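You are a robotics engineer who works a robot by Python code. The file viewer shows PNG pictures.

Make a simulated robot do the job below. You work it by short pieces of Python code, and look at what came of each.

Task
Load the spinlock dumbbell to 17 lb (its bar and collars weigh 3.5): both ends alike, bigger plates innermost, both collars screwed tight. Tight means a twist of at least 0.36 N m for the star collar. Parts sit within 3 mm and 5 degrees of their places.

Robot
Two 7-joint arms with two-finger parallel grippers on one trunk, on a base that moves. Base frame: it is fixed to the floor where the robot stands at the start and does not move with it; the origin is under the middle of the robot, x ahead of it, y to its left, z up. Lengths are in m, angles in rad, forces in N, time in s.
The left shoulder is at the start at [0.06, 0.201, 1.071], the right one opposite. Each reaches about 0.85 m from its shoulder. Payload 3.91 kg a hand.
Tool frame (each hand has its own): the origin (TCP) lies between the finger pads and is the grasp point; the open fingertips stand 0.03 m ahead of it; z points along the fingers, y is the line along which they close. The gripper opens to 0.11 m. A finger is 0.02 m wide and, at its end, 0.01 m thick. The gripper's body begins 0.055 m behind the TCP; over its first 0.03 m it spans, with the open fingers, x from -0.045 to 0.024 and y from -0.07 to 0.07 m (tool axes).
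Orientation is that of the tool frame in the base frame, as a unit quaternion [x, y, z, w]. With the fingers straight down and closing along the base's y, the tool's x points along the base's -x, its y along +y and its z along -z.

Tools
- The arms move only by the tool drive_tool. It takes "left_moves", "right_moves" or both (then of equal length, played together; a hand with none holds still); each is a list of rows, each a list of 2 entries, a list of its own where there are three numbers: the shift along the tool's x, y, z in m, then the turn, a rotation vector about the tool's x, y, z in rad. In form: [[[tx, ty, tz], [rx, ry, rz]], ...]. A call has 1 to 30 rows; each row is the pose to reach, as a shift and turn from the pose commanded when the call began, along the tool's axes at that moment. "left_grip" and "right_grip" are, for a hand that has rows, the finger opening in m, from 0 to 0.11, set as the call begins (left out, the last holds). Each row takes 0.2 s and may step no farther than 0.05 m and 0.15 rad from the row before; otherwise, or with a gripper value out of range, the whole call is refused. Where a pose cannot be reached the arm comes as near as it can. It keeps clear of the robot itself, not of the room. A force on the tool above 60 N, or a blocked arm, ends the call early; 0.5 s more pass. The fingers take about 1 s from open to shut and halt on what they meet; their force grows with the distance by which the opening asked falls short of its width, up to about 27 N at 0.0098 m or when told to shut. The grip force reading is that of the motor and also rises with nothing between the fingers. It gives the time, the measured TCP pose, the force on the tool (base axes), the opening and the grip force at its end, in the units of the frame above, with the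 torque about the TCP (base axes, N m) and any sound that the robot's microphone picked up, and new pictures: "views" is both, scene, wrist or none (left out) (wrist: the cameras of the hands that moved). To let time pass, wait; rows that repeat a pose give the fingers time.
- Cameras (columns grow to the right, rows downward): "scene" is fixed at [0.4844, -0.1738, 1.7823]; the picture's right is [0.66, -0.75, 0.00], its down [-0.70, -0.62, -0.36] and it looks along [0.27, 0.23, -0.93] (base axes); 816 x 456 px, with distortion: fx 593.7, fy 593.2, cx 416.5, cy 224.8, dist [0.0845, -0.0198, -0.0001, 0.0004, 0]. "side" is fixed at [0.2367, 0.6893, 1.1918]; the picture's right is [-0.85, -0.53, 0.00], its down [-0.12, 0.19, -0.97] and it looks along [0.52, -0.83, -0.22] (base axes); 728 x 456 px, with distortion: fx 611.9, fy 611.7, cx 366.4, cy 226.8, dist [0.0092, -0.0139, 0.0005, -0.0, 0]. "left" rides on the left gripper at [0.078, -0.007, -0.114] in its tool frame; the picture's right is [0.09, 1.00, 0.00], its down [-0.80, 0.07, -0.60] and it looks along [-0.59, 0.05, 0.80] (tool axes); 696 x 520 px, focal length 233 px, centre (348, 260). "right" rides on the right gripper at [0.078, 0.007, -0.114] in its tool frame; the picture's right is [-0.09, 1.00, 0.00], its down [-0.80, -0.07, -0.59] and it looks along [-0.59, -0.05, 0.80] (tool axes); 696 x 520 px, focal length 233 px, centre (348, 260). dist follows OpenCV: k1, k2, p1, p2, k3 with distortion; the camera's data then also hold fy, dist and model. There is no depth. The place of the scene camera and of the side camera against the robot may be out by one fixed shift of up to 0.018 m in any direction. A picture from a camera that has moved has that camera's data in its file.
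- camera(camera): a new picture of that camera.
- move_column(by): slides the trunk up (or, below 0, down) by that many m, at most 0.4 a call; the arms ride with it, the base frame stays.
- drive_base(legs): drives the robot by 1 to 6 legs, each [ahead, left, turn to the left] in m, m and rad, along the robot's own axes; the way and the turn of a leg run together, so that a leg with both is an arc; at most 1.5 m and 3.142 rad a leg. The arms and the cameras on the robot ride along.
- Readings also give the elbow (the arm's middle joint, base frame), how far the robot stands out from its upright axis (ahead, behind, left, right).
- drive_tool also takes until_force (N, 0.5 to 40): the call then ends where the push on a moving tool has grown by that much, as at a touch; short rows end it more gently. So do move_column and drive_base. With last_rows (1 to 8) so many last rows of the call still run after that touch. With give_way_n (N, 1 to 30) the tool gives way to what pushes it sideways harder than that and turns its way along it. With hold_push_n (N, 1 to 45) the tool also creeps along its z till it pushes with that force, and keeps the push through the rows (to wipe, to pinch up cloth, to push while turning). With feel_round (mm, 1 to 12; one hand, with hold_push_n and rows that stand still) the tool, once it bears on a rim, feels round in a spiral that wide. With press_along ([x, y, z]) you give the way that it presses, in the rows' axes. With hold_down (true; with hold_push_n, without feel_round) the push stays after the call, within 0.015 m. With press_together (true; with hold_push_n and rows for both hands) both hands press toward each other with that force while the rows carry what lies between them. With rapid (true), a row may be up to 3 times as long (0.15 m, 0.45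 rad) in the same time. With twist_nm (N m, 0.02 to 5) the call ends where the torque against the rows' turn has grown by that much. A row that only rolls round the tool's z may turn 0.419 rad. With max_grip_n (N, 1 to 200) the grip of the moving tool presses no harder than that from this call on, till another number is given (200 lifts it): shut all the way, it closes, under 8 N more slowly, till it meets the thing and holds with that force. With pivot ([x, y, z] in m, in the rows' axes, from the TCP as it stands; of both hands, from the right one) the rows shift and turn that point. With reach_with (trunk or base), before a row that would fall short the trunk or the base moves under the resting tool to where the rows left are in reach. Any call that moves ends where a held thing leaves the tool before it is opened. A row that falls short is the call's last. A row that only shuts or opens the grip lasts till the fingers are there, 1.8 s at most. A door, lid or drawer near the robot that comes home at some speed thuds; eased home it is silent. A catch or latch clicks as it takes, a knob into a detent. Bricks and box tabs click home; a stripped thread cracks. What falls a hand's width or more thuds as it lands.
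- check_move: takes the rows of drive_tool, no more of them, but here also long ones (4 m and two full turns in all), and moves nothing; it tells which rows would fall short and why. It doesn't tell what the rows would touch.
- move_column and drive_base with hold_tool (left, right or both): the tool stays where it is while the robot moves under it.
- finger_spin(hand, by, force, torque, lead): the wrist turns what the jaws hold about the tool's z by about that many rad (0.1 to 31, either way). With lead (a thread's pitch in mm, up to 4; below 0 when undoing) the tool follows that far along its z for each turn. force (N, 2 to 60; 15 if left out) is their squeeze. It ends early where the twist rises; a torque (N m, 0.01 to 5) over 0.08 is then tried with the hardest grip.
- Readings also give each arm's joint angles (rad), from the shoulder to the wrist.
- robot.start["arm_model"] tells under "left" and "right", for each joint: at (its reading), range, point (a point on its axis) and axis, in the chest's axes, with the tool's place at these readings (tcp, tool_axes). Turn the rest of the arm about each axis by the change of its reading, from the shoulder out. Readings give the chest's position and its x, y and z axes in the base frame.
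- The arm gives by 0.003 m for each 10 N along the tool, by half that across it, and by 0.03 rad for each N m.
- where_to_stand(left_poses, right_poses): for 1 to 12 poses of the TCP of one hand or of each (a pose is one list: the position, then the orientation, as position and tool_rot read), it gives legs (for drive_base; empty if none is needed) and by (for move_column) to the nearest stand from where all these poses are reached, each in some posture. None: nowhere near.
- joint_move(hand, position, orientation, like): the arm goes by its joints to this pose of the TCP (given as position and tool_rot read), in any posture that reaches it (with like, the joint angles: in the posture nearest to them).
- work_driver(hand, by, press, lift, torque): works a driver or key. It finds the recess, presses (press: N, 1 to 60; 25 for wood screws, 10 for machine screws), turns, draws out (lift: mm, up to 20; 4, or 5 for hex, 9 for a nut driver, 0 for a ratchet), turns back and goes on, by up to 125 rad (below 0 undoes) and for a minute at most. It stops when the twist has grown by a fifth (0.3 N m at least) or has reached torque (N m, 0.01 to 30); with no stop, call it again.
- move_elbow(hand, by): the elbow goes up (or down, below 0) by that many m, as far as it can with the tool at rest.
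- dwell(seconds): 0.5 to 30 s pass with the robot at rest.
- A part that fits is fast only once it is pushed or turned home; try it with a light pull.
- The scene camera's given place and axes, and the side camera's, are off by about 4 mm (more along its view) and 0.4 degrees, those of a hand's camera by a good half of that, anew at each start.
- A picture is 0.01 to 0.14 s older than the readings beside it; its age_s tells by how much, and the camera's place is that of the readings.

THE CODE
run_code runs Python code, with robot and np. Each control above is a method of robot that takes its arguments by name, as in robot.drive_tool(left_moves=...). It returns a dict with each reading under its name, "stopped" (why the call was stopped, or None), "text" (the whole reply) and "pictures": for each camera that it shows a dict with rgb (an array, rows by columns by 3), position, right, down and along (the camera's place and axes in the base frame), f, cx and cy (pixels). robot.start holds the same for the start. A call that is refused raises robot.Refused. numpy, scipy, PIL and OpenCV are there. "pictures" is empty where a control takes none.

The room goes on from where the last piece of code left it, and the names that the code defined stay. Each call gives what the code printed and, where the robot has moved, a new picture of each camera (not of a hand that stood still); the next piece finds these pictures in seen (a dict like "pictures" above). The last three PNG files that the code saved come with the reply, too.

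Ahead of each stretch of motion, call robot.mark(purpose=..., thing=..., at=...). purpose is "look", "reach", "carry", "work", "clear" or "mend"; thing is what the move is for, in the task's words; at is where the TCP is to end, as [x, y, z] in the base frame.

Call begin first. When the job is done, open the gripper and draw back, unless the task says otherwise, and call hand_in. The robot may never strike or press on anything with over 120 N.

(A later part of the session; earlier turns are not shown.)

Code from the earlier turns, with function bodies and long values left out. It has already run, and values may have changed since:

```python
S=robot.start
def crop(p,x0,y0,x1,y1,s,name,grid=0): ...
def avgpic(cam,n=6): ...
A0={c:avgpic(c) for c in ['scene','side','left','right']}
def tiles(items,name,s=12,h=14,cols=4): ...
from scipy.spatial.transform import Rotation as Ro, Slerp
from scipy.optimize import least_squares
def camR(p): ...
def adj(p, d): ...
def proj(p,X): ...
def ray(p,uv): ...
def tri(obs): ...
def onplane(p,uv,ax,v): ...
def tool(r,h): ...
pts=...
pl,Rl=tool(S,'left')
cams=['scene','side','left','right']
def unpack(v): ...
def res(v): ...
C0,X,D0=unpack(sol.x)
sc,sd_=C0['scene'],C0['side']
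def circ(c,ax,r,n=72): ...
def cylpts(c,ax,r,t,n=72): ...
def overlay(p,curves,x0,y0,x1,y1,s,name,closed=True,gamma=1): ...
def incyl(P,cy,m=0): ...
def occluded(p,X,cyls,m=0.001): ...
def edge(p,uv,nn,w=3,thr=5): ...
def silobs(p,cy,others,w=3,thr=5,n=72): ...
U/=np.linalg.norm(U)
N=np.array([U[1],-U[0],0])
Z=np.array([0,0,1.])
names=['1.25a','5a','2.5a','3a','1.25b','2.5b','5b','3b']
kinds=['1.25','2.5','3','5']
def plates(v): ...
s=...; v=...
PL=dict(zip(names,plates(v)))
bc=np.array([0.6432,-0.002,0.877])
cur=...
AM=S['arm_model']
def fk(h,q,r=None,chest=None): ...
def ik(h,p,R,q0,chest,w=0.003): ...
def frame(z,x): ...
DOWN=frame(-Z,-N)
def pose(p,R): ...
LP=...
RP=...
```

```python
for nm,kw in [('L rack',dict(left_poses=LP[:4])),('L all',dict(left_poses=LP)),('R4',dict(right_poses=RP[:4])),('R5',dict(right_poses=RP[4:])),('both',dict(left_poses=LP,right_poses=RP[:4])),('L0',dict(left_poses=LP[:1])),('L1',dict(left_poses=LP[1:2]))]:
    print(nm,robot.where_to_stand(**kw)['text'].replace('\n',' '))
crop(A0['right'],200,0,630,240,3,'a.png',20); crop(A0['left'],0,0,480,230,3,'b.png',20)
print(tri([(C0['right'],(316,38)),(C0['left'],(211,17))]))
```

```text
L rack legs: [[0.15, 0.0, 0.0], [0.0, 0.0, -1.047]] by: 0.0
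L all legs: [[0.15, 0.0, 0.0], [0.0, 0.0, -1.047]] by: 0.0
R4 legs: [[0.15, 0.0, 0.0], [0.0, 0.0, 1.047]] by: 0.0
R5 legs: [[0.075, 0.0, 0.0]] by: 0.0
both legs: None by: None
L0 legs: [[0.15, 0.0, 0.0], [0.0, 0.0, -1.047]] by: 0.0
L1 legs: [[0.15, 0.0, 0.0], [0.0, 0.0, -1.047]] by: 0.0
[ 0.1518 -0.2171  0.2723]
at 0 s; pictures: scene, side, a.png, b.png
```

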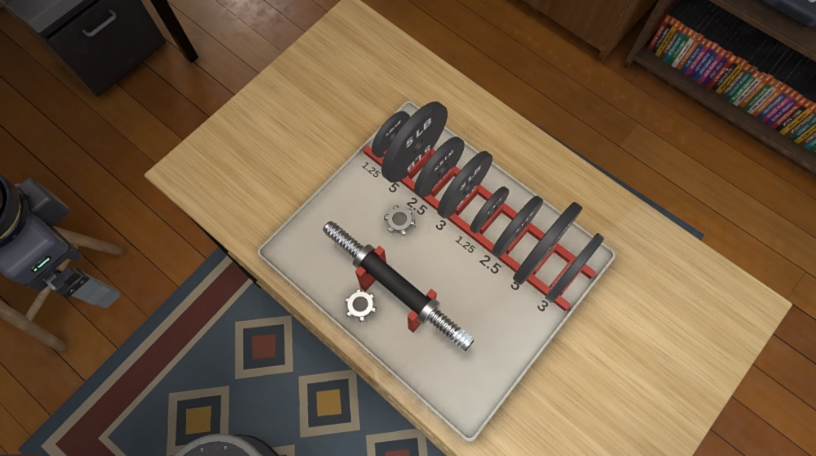

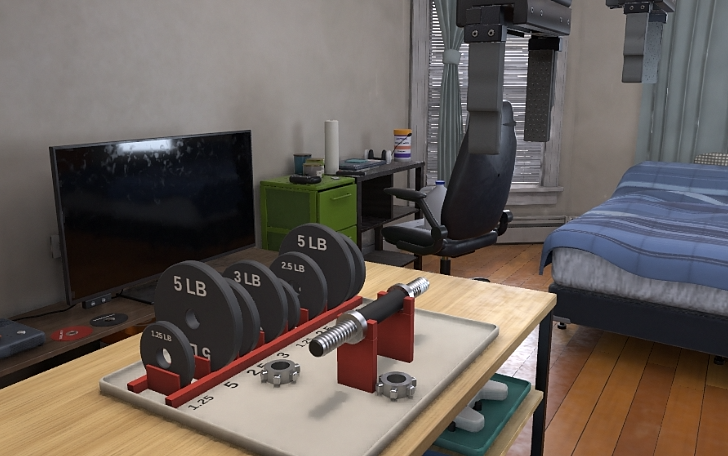

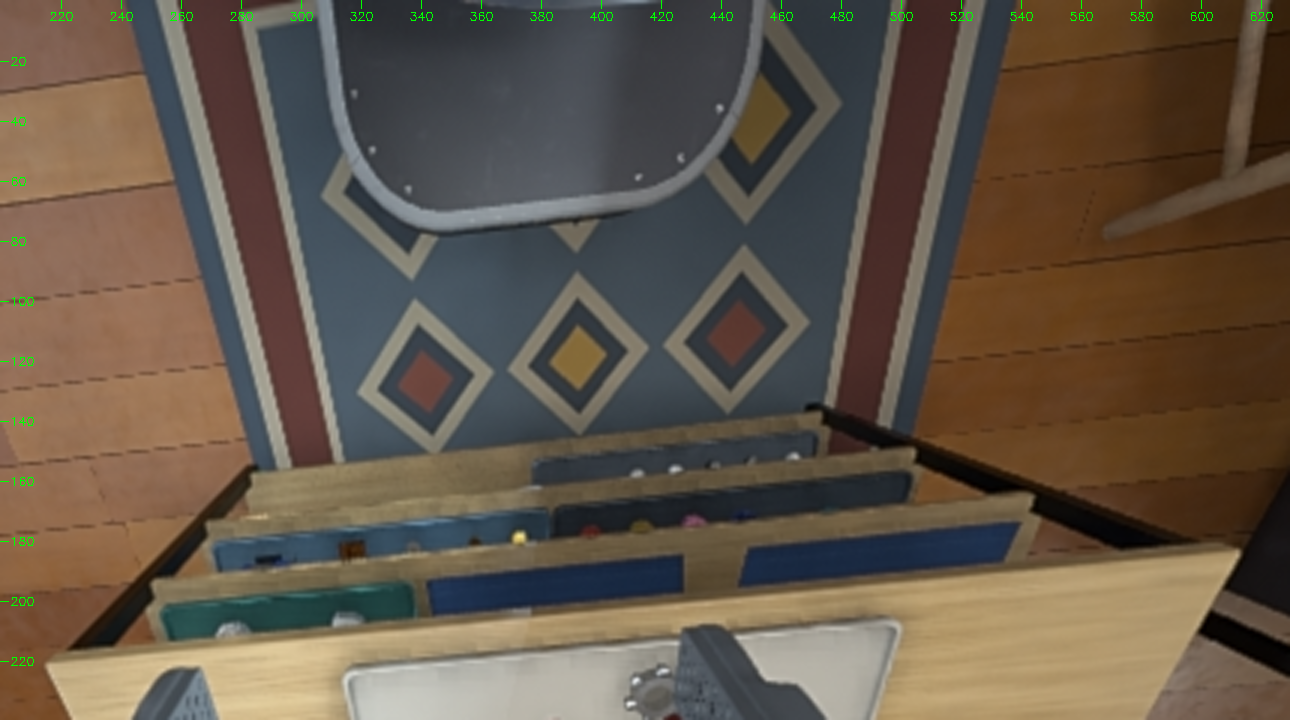

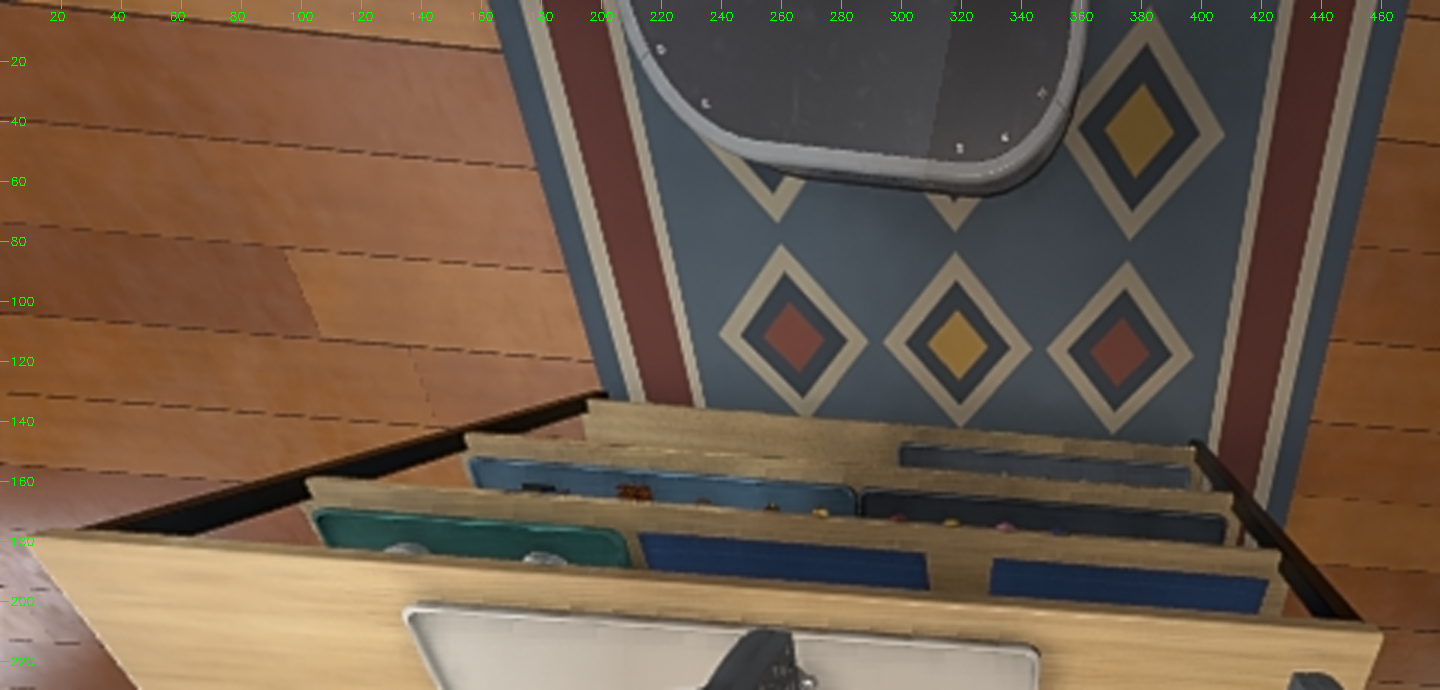

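```python
sh=[tri([(C0['right'],a),(C0['left'],b)]) for a,b in [((473.5,136.5),(398,148)),((504.5,149.5),(410,164)),((543.5,164),(426,183))]]
print(sh)
if min(s[0] for s in sh)>0.505:
    robot.mark(purpose='reach',thing='3 lb plates in the rack',at=[0.597,0.222,1.166])
    r=robot.drive_base(legs=[[0.21,0,0]]); print(r['text']); last=r
```

```text
[array([0.5196, 0.4735, 0.0599]), array([0.5214, 0.4708, 0.3452]), array([0.5203, 0.4723, 0.5668])]
t: 2.0
left_position: [0.597, 0.2225, 1.1656]
left_tool_rot: [0.0, 1.0, -0.001, -0.001]
left_wrist_force: [-0.1, -0.8, -0.2]
left_ft_torque: [-0.04, -0.01, -0.01]
left_finger_gap: 0.1103
left_grip_force: 0.1
left_joint angles: [-0.241, 0.082, 0.009, 1.653, -0.34, 1.501, 0.29]
left_elbow: [0.2934, 0.308, 1.3893]
right_position: [0.5623, -0.1326, 1.2159]
right_tool_rot: [0.0, 1.0, 0.0, -0.002]
right_wrist_force: [-0.1, 0.8, 0.1]
right_ft_torque: [0.01, -0.02, -0.01]
right_finger_gap: 0.1101
right_grip_force: 0.0
right_joint angles: [-0.304, 0.105, 0.284, 1.581, -0.319, 1.656, 0.592]
right_elbow: [0.3008, -0.3066, 1.3919]
trunk travel left (down, up): [-0.515, 0.075]
robot x, y, heading: [0.2074, -0.0014, -0.0]
stands out: [0.434, 0.287, 0.38, 0.383]
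chest position: [0.2117, 0.001, 1.0747]
chest axes: [[1.0, 0.0, -0.0017], [0.0, 1.0, -0.0001], [0.0017, 0.0001, 1.0]]
at 2 s; pictures: scene, right, left, side
```

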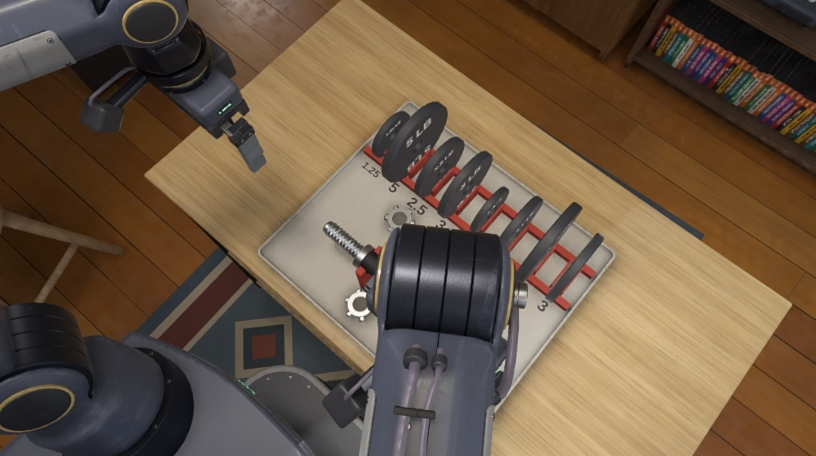

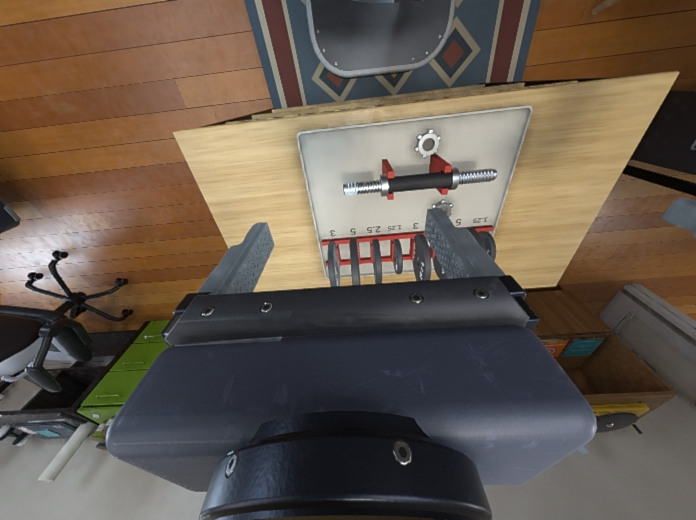

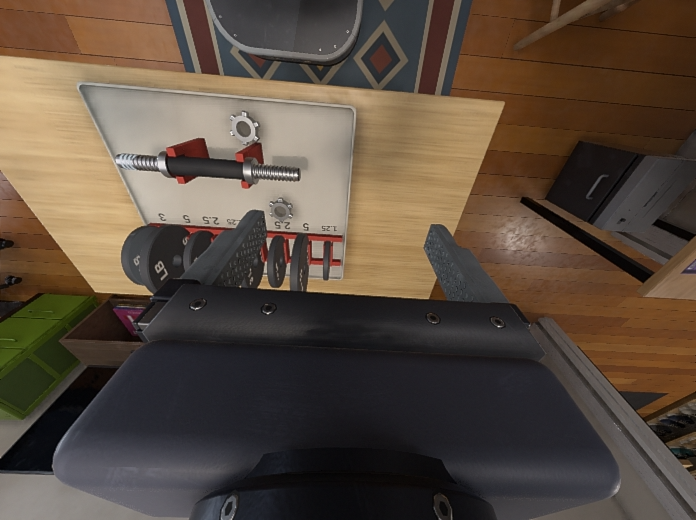

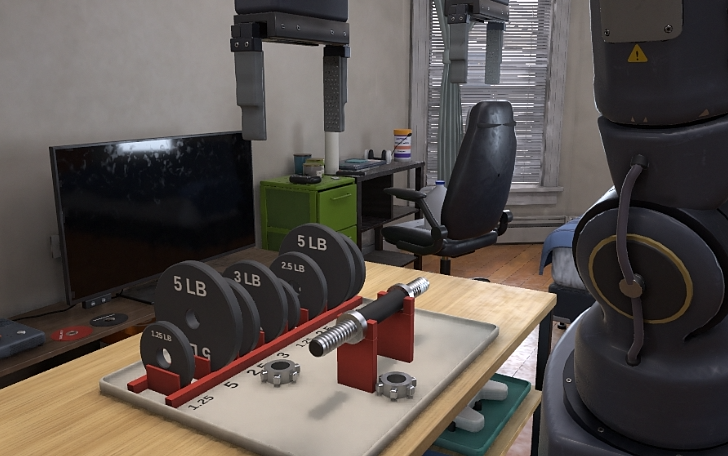

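```python
A1={c:avgpic(c,8 if c in('left','right') else 3) for c in cams}; R1=last
C1={c:adj(A1[c],D0[c]) for c in cams}
crop(A1['left'],100,100,360,240,6,'a.png',20); crop(A1['right'],320,115,520,255,7,'b.png',20)
g=lambda p:(255*(p['rgb']/255.)**.6).astype(np.uint8)
crop(g(A1['scene']),70,20,280,180,7,'c.png',20)
for n,x in zip(pts,X): print(n,proj(C1['left'],x),proj(C1['right'],x))
print(A1['left']['position'],seen['left']['position'],A1['left']['along'],seen['left']['along'])
```

```text
postLN [[240.0119 157.3218]] [[447.847 168.223]]
postLF [[245.5068 184.6656]] [[444.748  191.1102]]
postRN [[172.2363 152.1119]] [[391.1266 174.1036]]
postRF [[181.7036 179.8419]] [[390.8345 196.2176]]
colA [[244.3622 128.9189]] [[428.5682 143.9663]]
colB [[280.416  211.2685]] [[442.2436 211.2623]]
tabNL [[505.0362 102.6133]] [[679.8129  71.1403]]
tabNR [[-94.8846  46.621 ]] [[172.185  131.3163]]
[0.5178 0.2135 1.279 ] [0.5178 0.2135 1.279 ] [ 0.5903  0.053  -0.8054] [ 0.5903  0.053  -0.8054]
at 2 s; pictures: a.png, b.png, c.png
```

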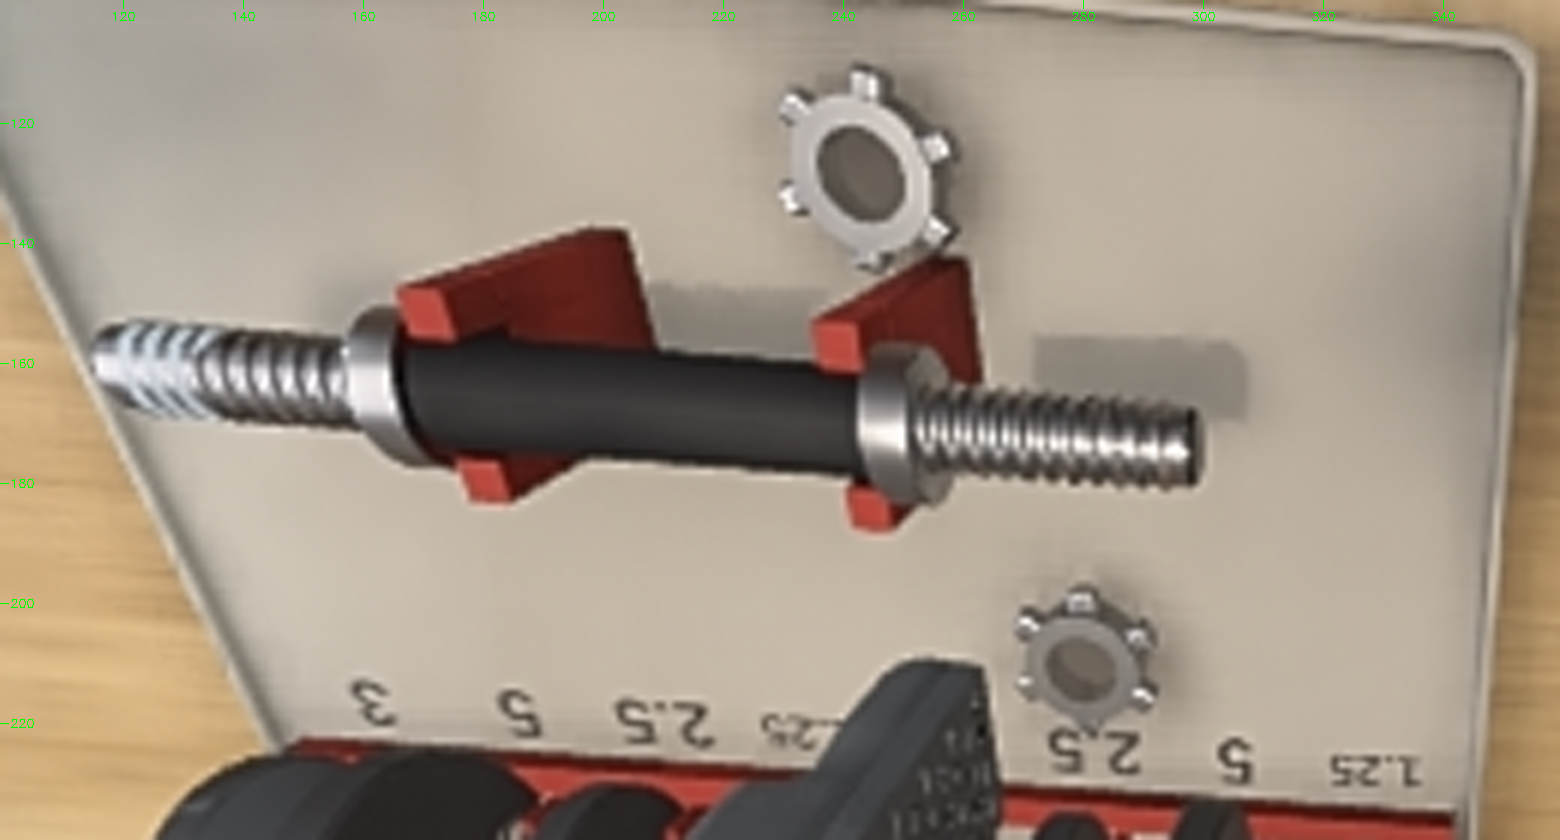

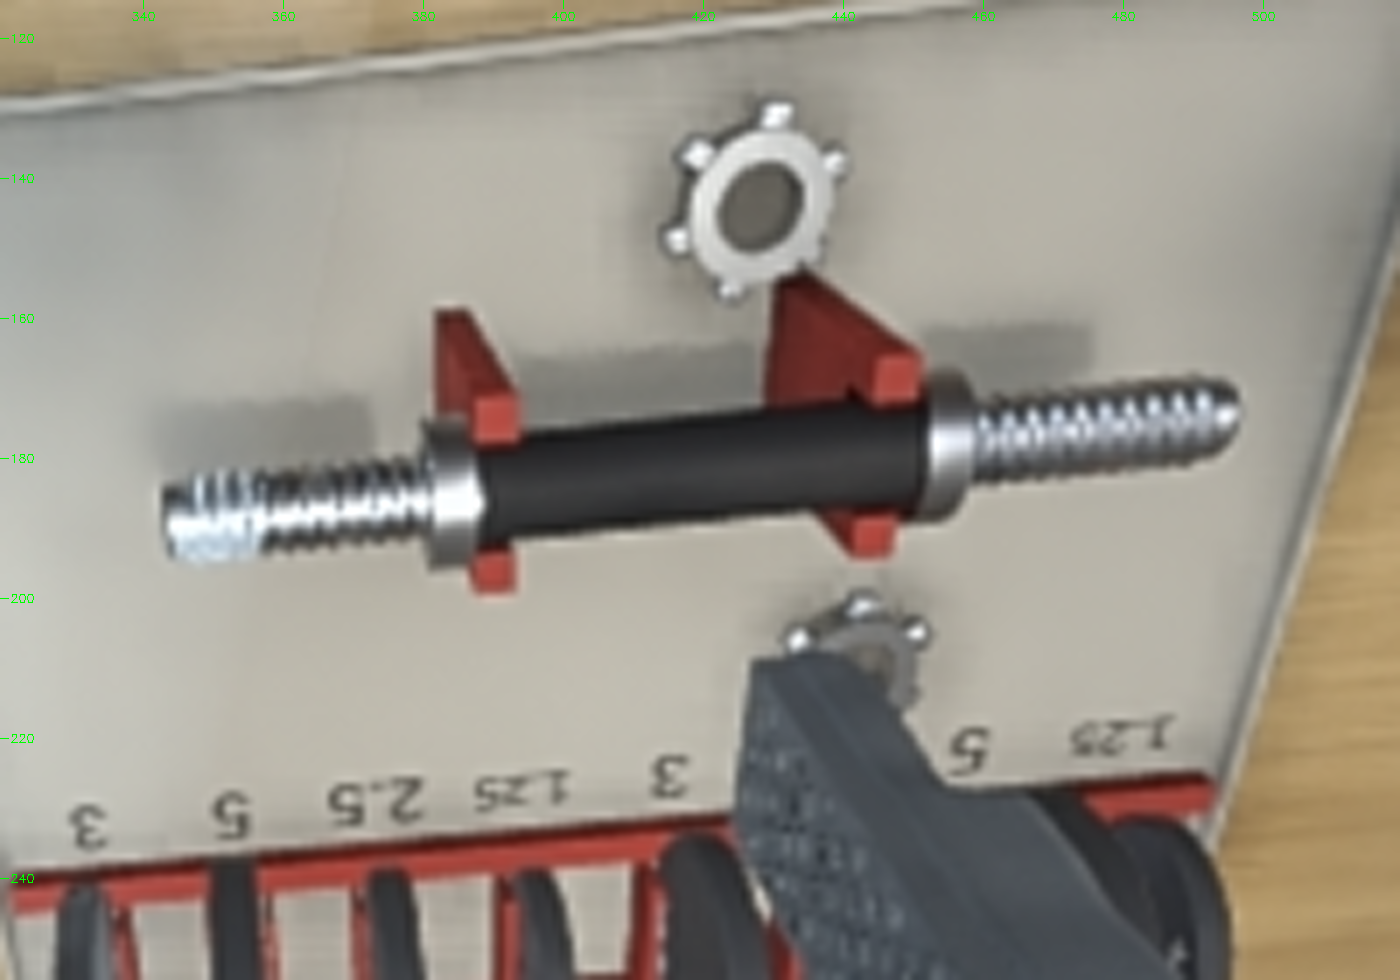

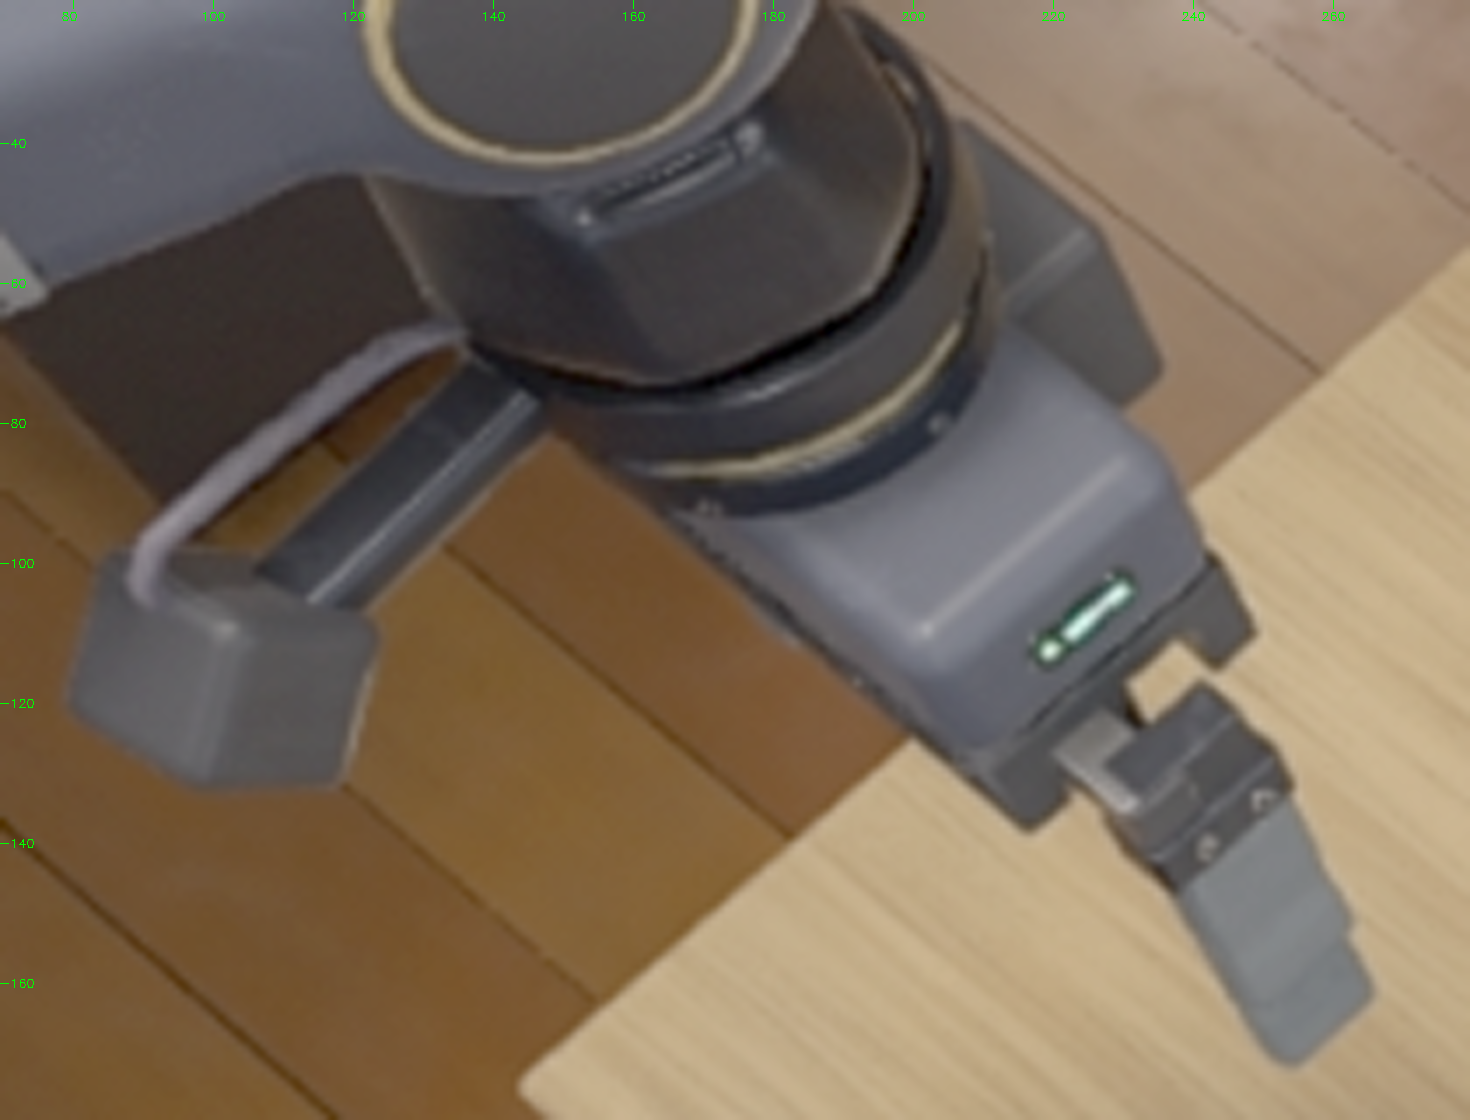

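```python
crop(g(A1['side']),215,0,365,150,8,'a.png',20); crop(g(A1['side']),430,0,530,100,8,'b.png',20)
tiles([(A1['left'],(504,101)),(A1['right'],(678,72)),(A1['right'],(173,132)),(A1['right'],(557,286))],'c.png')
```

```text
at 2 s; pictures: a.png, b.png, c.png
```

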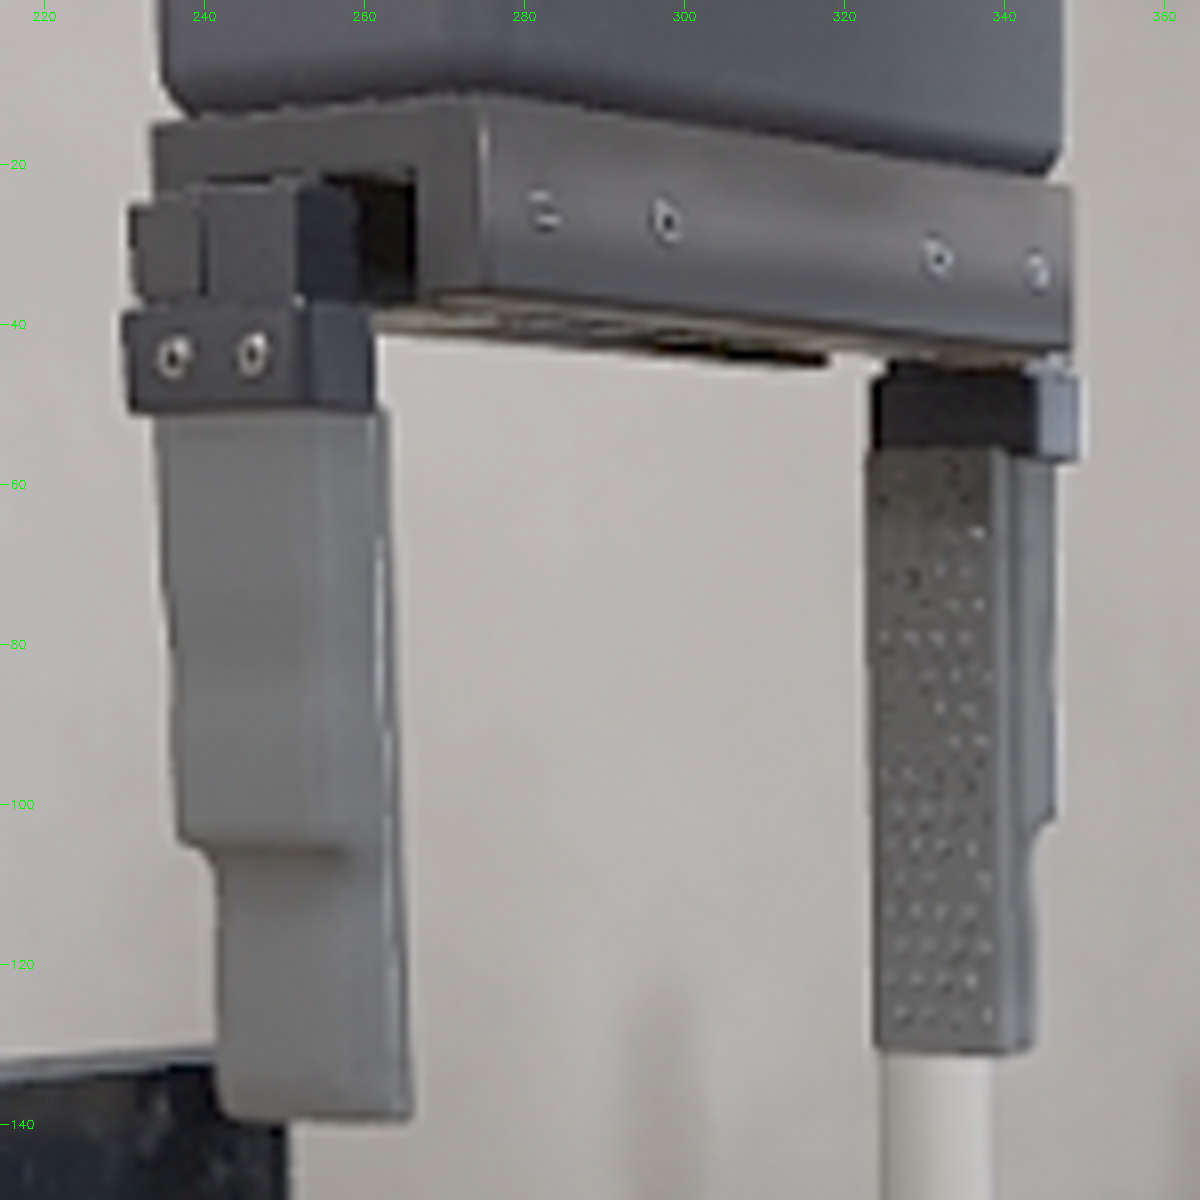

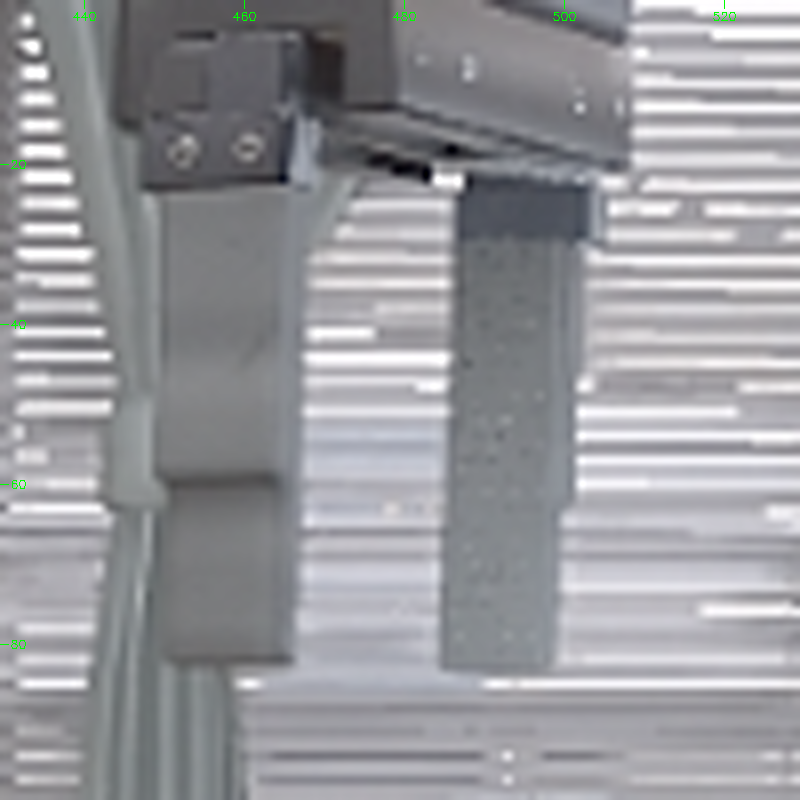

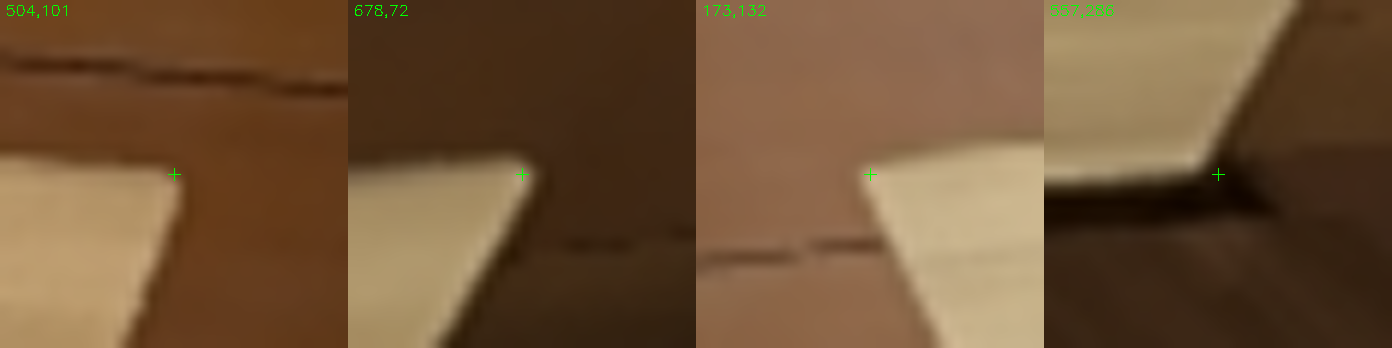

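```python
def cv(pt,s,o): return tuple((np.array(pt)+.5)/s-.5+o)
L1=lambda *p:cv(p,6,(100,100)); R1_=lambda *p:cv(p,7,(320,115))
views={0:(A0,S),1:(A1,R1)}
obs=[(n,0,c,uv) for n,o in pts.items() for c,uv in o.items()]
obs+=[('postLN',1,'left',L1(836,345)),('postLF',1,'left',L1(870,508)),('postRN',1,'left',L1(427,313)),('postRF',1,'left',L1(485,481)),('colA',1,'left',L1(861,174)),('colB',1,'left',L1(1081,668)),('tabNL',1,'left',(505,100.7)),
('postLN',1,'right',R1_(896,379)),('postLF',1,'right',R1_(873,537)),('postRN',1,'right',R1_(497,418)),('postRF',1,'right',R1_(495,572)),('colA',1,'right',R1_(760,207)),('tabNL',1,'right',(679.8,70.3)),('tabNR',1,'right',(172,131.3))]
# tool-frame points: g=[railx, y1,z1, y2,z2, fx,fy,fz]
g0=np.array([.023,.045,-.062,.025,-.062,.006,.07,-.05])
def tp(g,n):
    return np.array({'s1':[g[0],g[1],g[2]],'s2':[g[0],g[3],g[4]],'s3':[g[0],-g[3],g[4]],'s4':[g[0],-g[1],g[2]],'fa':[-g[5],g[6],g[7]],'fb':[g[5],g[6],g[7]],'fc':[-g[5],-g[6],g[7]],'fd':[g[5],-g[6],g[7]],
     'tp':[.01,.055,.03],'tm':[.01,-.055,.03],'tmm':[-.01,-.055,.03]}[n])
to=[]
def add(v,c,h,ns,uvs): to.extend([(n,v,c,h,uv) for n,uv in zip(ns.split(),uvs)])
add(0,'side','left','s1 s2 s3 s4 fa fb tmm tm',[(532,9.2),(541,12.3),(560.7,19),(567.8,21.2),(474.3,33),(490.5,32.2),(523.3,140.5),(546.2,141.2)])
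add(1,'side','left','s1 s2 s3 s4 fa fb tp tmm tm',[(282.4,25.9),(297.9,27),(331.5,31.5),(343.9,33.3),(236.4,44),(246.3,43.6),(266.2,139.5),(323.8,130.8),(339.3,131.2)])
add(1,'side','right','s1 s2 s3 s4 fa fb tp tmm',[(482.1,7.4),(488.1,8),(501.8,12.1),(506.8,12.8),(452.5,18.4),(460.6,17.9),(466.3,82.6),(484.7,82.9)])
add(0,'side','right','fa fb',[(631.2,7.3),(642.2,6.5)])
add(0,'scene','left','fc fd',[(81.6,281.6),(71.9,290.2)]); add(1,'scene','left','fc fd',[(250.1,133.5),(242.1,140.6)])
tiles([(A1['left'],u) for u in [(499,323),(433,319),(269,309),(198,304),(430,224),(263,210)]]+[(A1['right'],u) for u in [(482,294),(417,298),(266,307),(207,312),(427,209),(267,222)]],'a.png',s=9,cols=6)
```

```text
at 2 s; pictures: a.png
```

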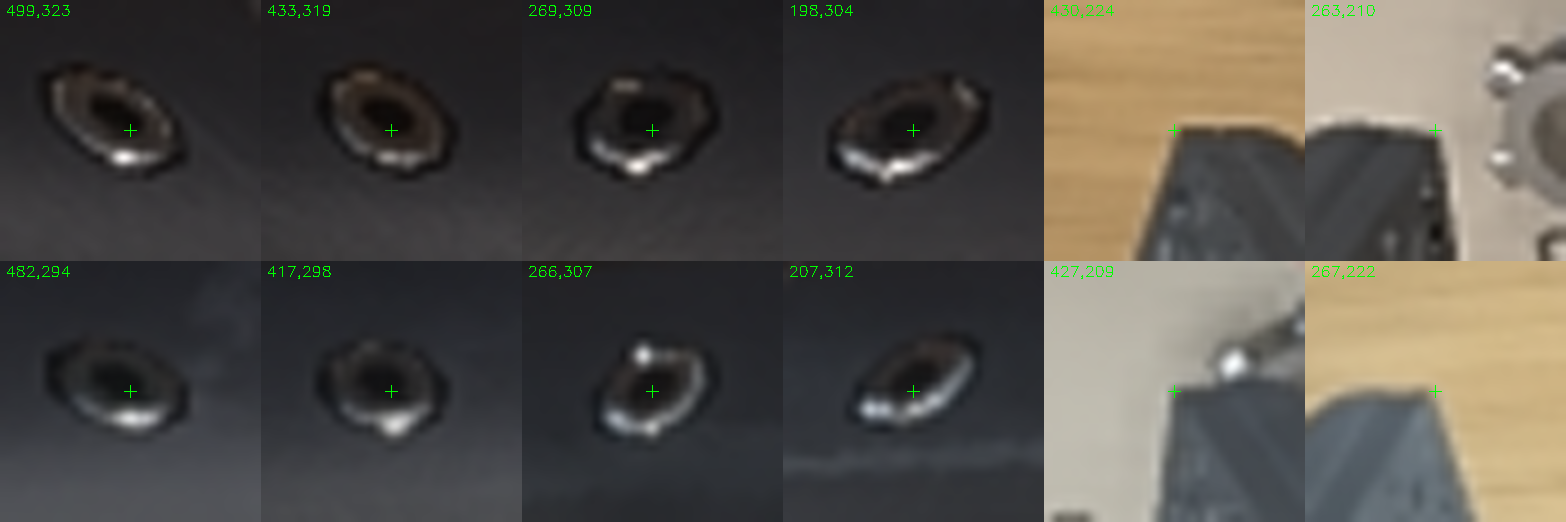

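```python
add(1,'left','left','s1 s2 s3 s4 tp tm',[(496.8,321.3),(432.4,317.6),(268.4,307.8),(197.3,303),(430.2,223.5),(263.2,210.2)])
add(1,'right','right','s1 s2 s3 s4 tp tm',[(480.3,292.9),(415.9,297),(266.2,306.5),(207.3,311.3),(426.9,208.8),(266.7,221.6)])
# nominal camera mounts in the tool frame
MOUNT={}
for h in ('left','right'):
    ps=[];Rs=[]
    for A,r in views.values():
        p,R=tool(r,h); ps.append(R.inv().apply(A[h]['position']-p)); Rs.append(R.inv()*Ro.from_matrix(camR(A[h]).T))
    MOUNT[h]=(np.mean(ps,0),Ro.concatenate(Rs).mean()); print(h,ps,(Rs[0]*Rs[1].inv()).as_rotvec())
def toolfromcam(p,h):
    R=Ro.from_matrix(camR(p).T)*MOUNT[h][1].inv(); return p['position']-R.apply(MOUNT[h][0]),R
def camfromtool(pic,h,p,R):
    q=dict(pic); q['position']=p+R.apply(MOUNT[h][0]); q['right'],q['down'],q['along']=(R*MOUNT[h][1]).as_matrix().T; return q
def bundle():
    nm=list(pts); keys=[(v,h) for v in views for h in ('left','right') if h in views[v][0]]
    T0={k:toolfromcam(views[k[0]][0][k[1]],k[1]) for k in keys}
    n1=27+3*len(nm); n2=n1+len(g0)
    def up(v):
        D={}
        for i,c in enumerate(cams):
            d=v[3+6*i:9+6*i].copy()
            if i<2: d[:3]+=camR(A0[c])@v[:3]
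            D[c]=d
        T={k:(T0[k][0]+v[n2+6*i:n2+6*i+3],Ro.from_rotvec(v[n2+6*i+3:n2+6*i+6])*T0[k][1]) for i,k in enumerate(keys)}
        C={k:adj(camfromtool(views[k[0]][0][k[1]],k[1],*T[k]),D[k[1]]) for k in keys}
        for c in cams[:2]:
            cc=adj(A0[c],D[c])
            for vv in views: C[vv,c]=cc
        return D,dict(zip(nm,v[27:n1].reshape(-1,3))),v[n1:n2],T,C
    def rs(v):
        D,XX,g,T,C=up(v); r=[v[:3]/0.01]
        for i in range(4): r.append(v[3+6*i:9+6*i]/((1 if i<2 else .55)*np.array([.0025,.0025,.004,.0045,.0045,.0045])))
        r.append(v[n2:]/np.tile([.0004]*3+[.0012]*3,len(keys)))
        for n,vv,c,uv in obs: r.append((proj(C[vv,c],XX[n])[0]-uv)/(0.6 if n[:3]=='tab' else 0.3))
        for n,vv,c,h,uv in to: r.append((proj(C[vv,c],T[vv,h][0]+T[vv,h][1].apply(tp(g,n)))[0]-uv)/(0.7 if n[0]=='t' else 0.35))
        r.append([(XX[n][2]-XX['postLN'][2])/0.0002 for n in ('postLF','postRN','postRF')]+[(XX['colA'][2]-XX['colB'][2])/.0002,(XX['tabNL'][2]-XX['tabNR'][2])/.0003])
        return np.concatenate(r)
    s=least_squares(rs,np.r_[np.zeros(27),X.ravel(),g0,np.zeros(6*len(keys))],x_scale=.001,loss='soft_l1',f_scale=2)
    cov=np.linalg.inv(s.jac.T@s.jac); print('cost',s.cost,len(s.fun)-len(s.x),np.sqrt(np.diag(cov))[27:33]); return up(s.x)
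D,XX,gg,TT,CC=bundle()
for k in D: print(k,D[k])
for n,x in zip(XX,X): print(n,XX[n],XX[n]-x)
print(gg)
```

```text
left [array([ 0.0795, -0.0072, -0.1132]), array([ 0.0794, -0.0092, -0.1132])] [0.0009 0.001  0.0005]
right [array([ 0.0792,  0.0074, -0.1139]), array([ 0.0773,  0.0057, -0.1134])] [ 0.001  -0.001   0.0004]
cost 46.18308021310142 137 [0.0006 0.0006 0.0007 0.0007 0.0006 0.0007]
scene [ 0.0036  0.0105  0.0148  0.0053 -0.0036 -0.0014]
side [ 0.0076  0.011   0.0039 -0.0018 -0.0017 -0.0001]
left [ 0.0024 -0.0001  0.0024 -0.0013  0.0076 -0.0005]
right [ 0.0008  0.0001 -0.0047  0.0022 -0.002  -0.0031]
postLN [0.62   0.0498 0.8847] [-0.0008 -0.0001  0.0008]
postLF [0.6635 0.0509 0.8846] [-0.0011 -0.0002  0.0008]
postRN [ 0.6211 -0.0554  0.8847] [-0.0012 -0.0003  0.0009]
postRF [ 0.6645 -0.055   0.8847] [-0.0012 -0.0004  0.0009]
colA [0.5911 0.033  0.8051] [-0.0011 -0.0005  0.0012]
colB [0.7457 0.0841 0.8051] [-0.0017 -0.0006  0.0012]
tabNL [0.5125 0.4923 0.7787] [-0.0011 -0.0037  0.0036]
tabNR [ 0.5231 -0.4985  0.7787] [-0.0026  0.0028  0.0035]
[ 0.0237  0.0457 -0.0638  0.0251 -0.0638  0.0055  0.0707 -0.0486]
at 2 s; pictures: none, as the robot has not moved
```

```python
MOUNT['left']=(np.array([.078,-.007,-.114]),MOUNT['left'][1]); MOUNT['right']=(np.array([.078,.007,-.114]),MOUNT['right'][1])
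D,XX,gg,TT,CC=bundle()
for k in D: print(k,D[k])
for n,x in zip(XX,X): print(n,XX[n],XX[n]-x)
for k in TT: print(k,TT[k][0],toolfromcam(views[k[0]][0][k[1]],k[1])[0],tool(views[k[0]][1],k[1])[0],(toolfromcam(views[k[0]][0][k[1]],k[1])[1]*frame(-Z,[-1,0,0]).inv()).as_rotvec())
sc,sd_=CC[0,'scene'],CC[0,'side']
v=np.r_[[.045,.059,.065,.0785],[.012,.0135,.0135,.015],[.8375,.852,.8585,.8715],np.ravel([[PL[n][0][0]-.001,PL[n][0][1]-.0005,0] for n in names])]
def plates(v):
    out=[]
    for i,n in enumerate(names):
        k=kinds.index(n[:-1]); x,y,l=v[12+3*i:15+3*i]; ax=U+l*Z
        out.append((np.array([x,y,v[8+k]]),ax/np.linalg.norm(ax),v[k],v[4+k]))
    return out
for w in (2,1.5,1.5):
    cy=plates(v); O=[]
    for p in (sc,sd_):
        for i in range(8):
            h,e,nn=silobs(p,cy[i],cy[:i]+cy[i+1:],w); k=cylpts(*cy[i])[h,2]>0.81
            O.append((p,i,(h[k],e[k],nn[k])))
    def rs(v):
        cy=plates(v)
        hole=[3*(proj(sd_,cy[i][0]+cy[i][1]*cy[i][3]/2)[0]-cv(uv,7,(110,240))) for i,uv in ((0,(376,828)),(1,(579,553)))]
        return np.concatenate([np.sum((proj(p,cylpts(*cy[i])[h])-e)*nn,1) for p,i,(h,e,nn) in O if len(h)]+[v[14::3]/0.01]+hole)
    s=least_squares(rs,v,loss='soft_l1',f_scale=.3,x_scale=0.001); v=s.x
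PL=dict(zip(names,plates(v)))
for n in names: print(n,PL[n][0],PL[n][1],np.array(PL[n][2:]))
GB=[((-.0235,-.056,-.072),(.0235,.056,-.055)),((-.024,-.06,-.105),(.024,.06,-.072)),((-.045,-.022,-.125),(-.02,.022,-.08)),((-.042,-.042,-.16),(.042,.042,-.108)),((.062,-.028,-.145),(.108,.028,-.102))]
def boxc(b):
    a,b=b; P=np.array([[x,y,z] for x in (a[0],b[0]) for y in (a[1],b[1]) for z in (a[2],b[2])]); return P[[0,1,3,2,0,4,5,1,5,7,3,7,6,2,6,4]]
p,R=TT[1,'left']; s1=adj(A1['scene'],D['scene'])
overlay(s1,[p+R.apply(boxc(b)) for b in GB],70,20,280,180,7,'a.png',False,.6)
```

```text
cost 45.56561708575486 137 [0.0006 0.0006 0.0007 0.0007 0.0006 0.0007]
scene [ 0.0033  0.0122  0.0154  0.005  -0.0035 -0.0007]
side [ 0.0103  0.0117  0.0049 -0.0022  0.      0.0012]
left [ 0.0013 -0.0018  0.0023 -0.0014  0.0075 -0.0002]
right [ 0.0004 -0.0001 -0.0043  0.0012 -0.002  -0.0027]
postLN [0.6188 0.049  0.8844] [-0.002  -0.0009  0.0006]
postLF [0.6622 0.0501 0.8844] [-0.0023 -0.001   0.0005]
postRN [ 0.62   -0.0561  0.8844] [-0.0023 -0.001   0.0006]
postRF [ 0.6633 -0.0557  0.8844] [-0.0023 -0.001   0.0006]
colA [0.5899 0.0322 0.805 ] [-0.0022 -0.0013  0.0011]
colB [0.7443 0.0833 0.8049] [-0.0031 -0.0014  0.001 ]
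tabNL [0.5112 0.4906 0.7789] [-0.0025 -0.0055  0.0038]
tabNR [ 0.5225 -0.4986  0.7789] [-0.0032  0.0027  0.0038]
(0, 'left') [0.3852 0.2214 1.1652] [0.3851 0.2216 1.1651] [0.3867 0.2219 1.166 ] [-0.0024  0.0005 -0.0002]
(0, 'right') [ 0.3522 -0.1332  1.2152] [ 0.3517 -0.1331  1.2154] [ 0.3529 -0.1334  1.2154] [-0.0005  0.0015 -0.0002]
(1, 'left') [0.5955 0.2208 1.1653] [0.5956 0.2203 1.1649] [0.597  0.2225 1.1656] [-0.0016  0.0015  0.0002]
(1, 'right') [ 0.5626 -0.1338  1.215 ] [ 0.563  -0.1338  1.2152] [ 0.5623 -0.1326  1.2159] [0.0005 0.0045 0.0002]
1.25a [0.8445 0.1913 0.8366] [-0.0125  0.9999 -0.0088] [0.046  0.0111]
5a [0.8453 0.1364 0.8724] [-0.0125  0.9999 -0.0003] [0.0776 0.0151]
2.5a [0.8456 0.0814 0.8522] [-0.0125  0.9999 -0.0002] [0.059  0.0134]
3a [0.8463 0.0264 0.859 ] [-0.0125  0.9999 -0.0014] [0.0648 0.0135]
1.25b [ 0.8468 -0.0287  0.8366] [-0.0125  0.9999 -0.0031] [0.046  0.0111]
2.5b [ 0.8472 -0.0839  0.8522] [-0.0125  0.9999 -0.0082] [0.059  0.0134]
5b [ 0.8489 -0.1389  0.8724] [-0.0125  0.9999 -0.0106] [0.0776 0.0151]
3b [ 0.8491 -0.1941  0.859 ] [-0.0125  0.9999  0.0043] [0.0648 0.0135]
at 2 s; pictures: a.png
```

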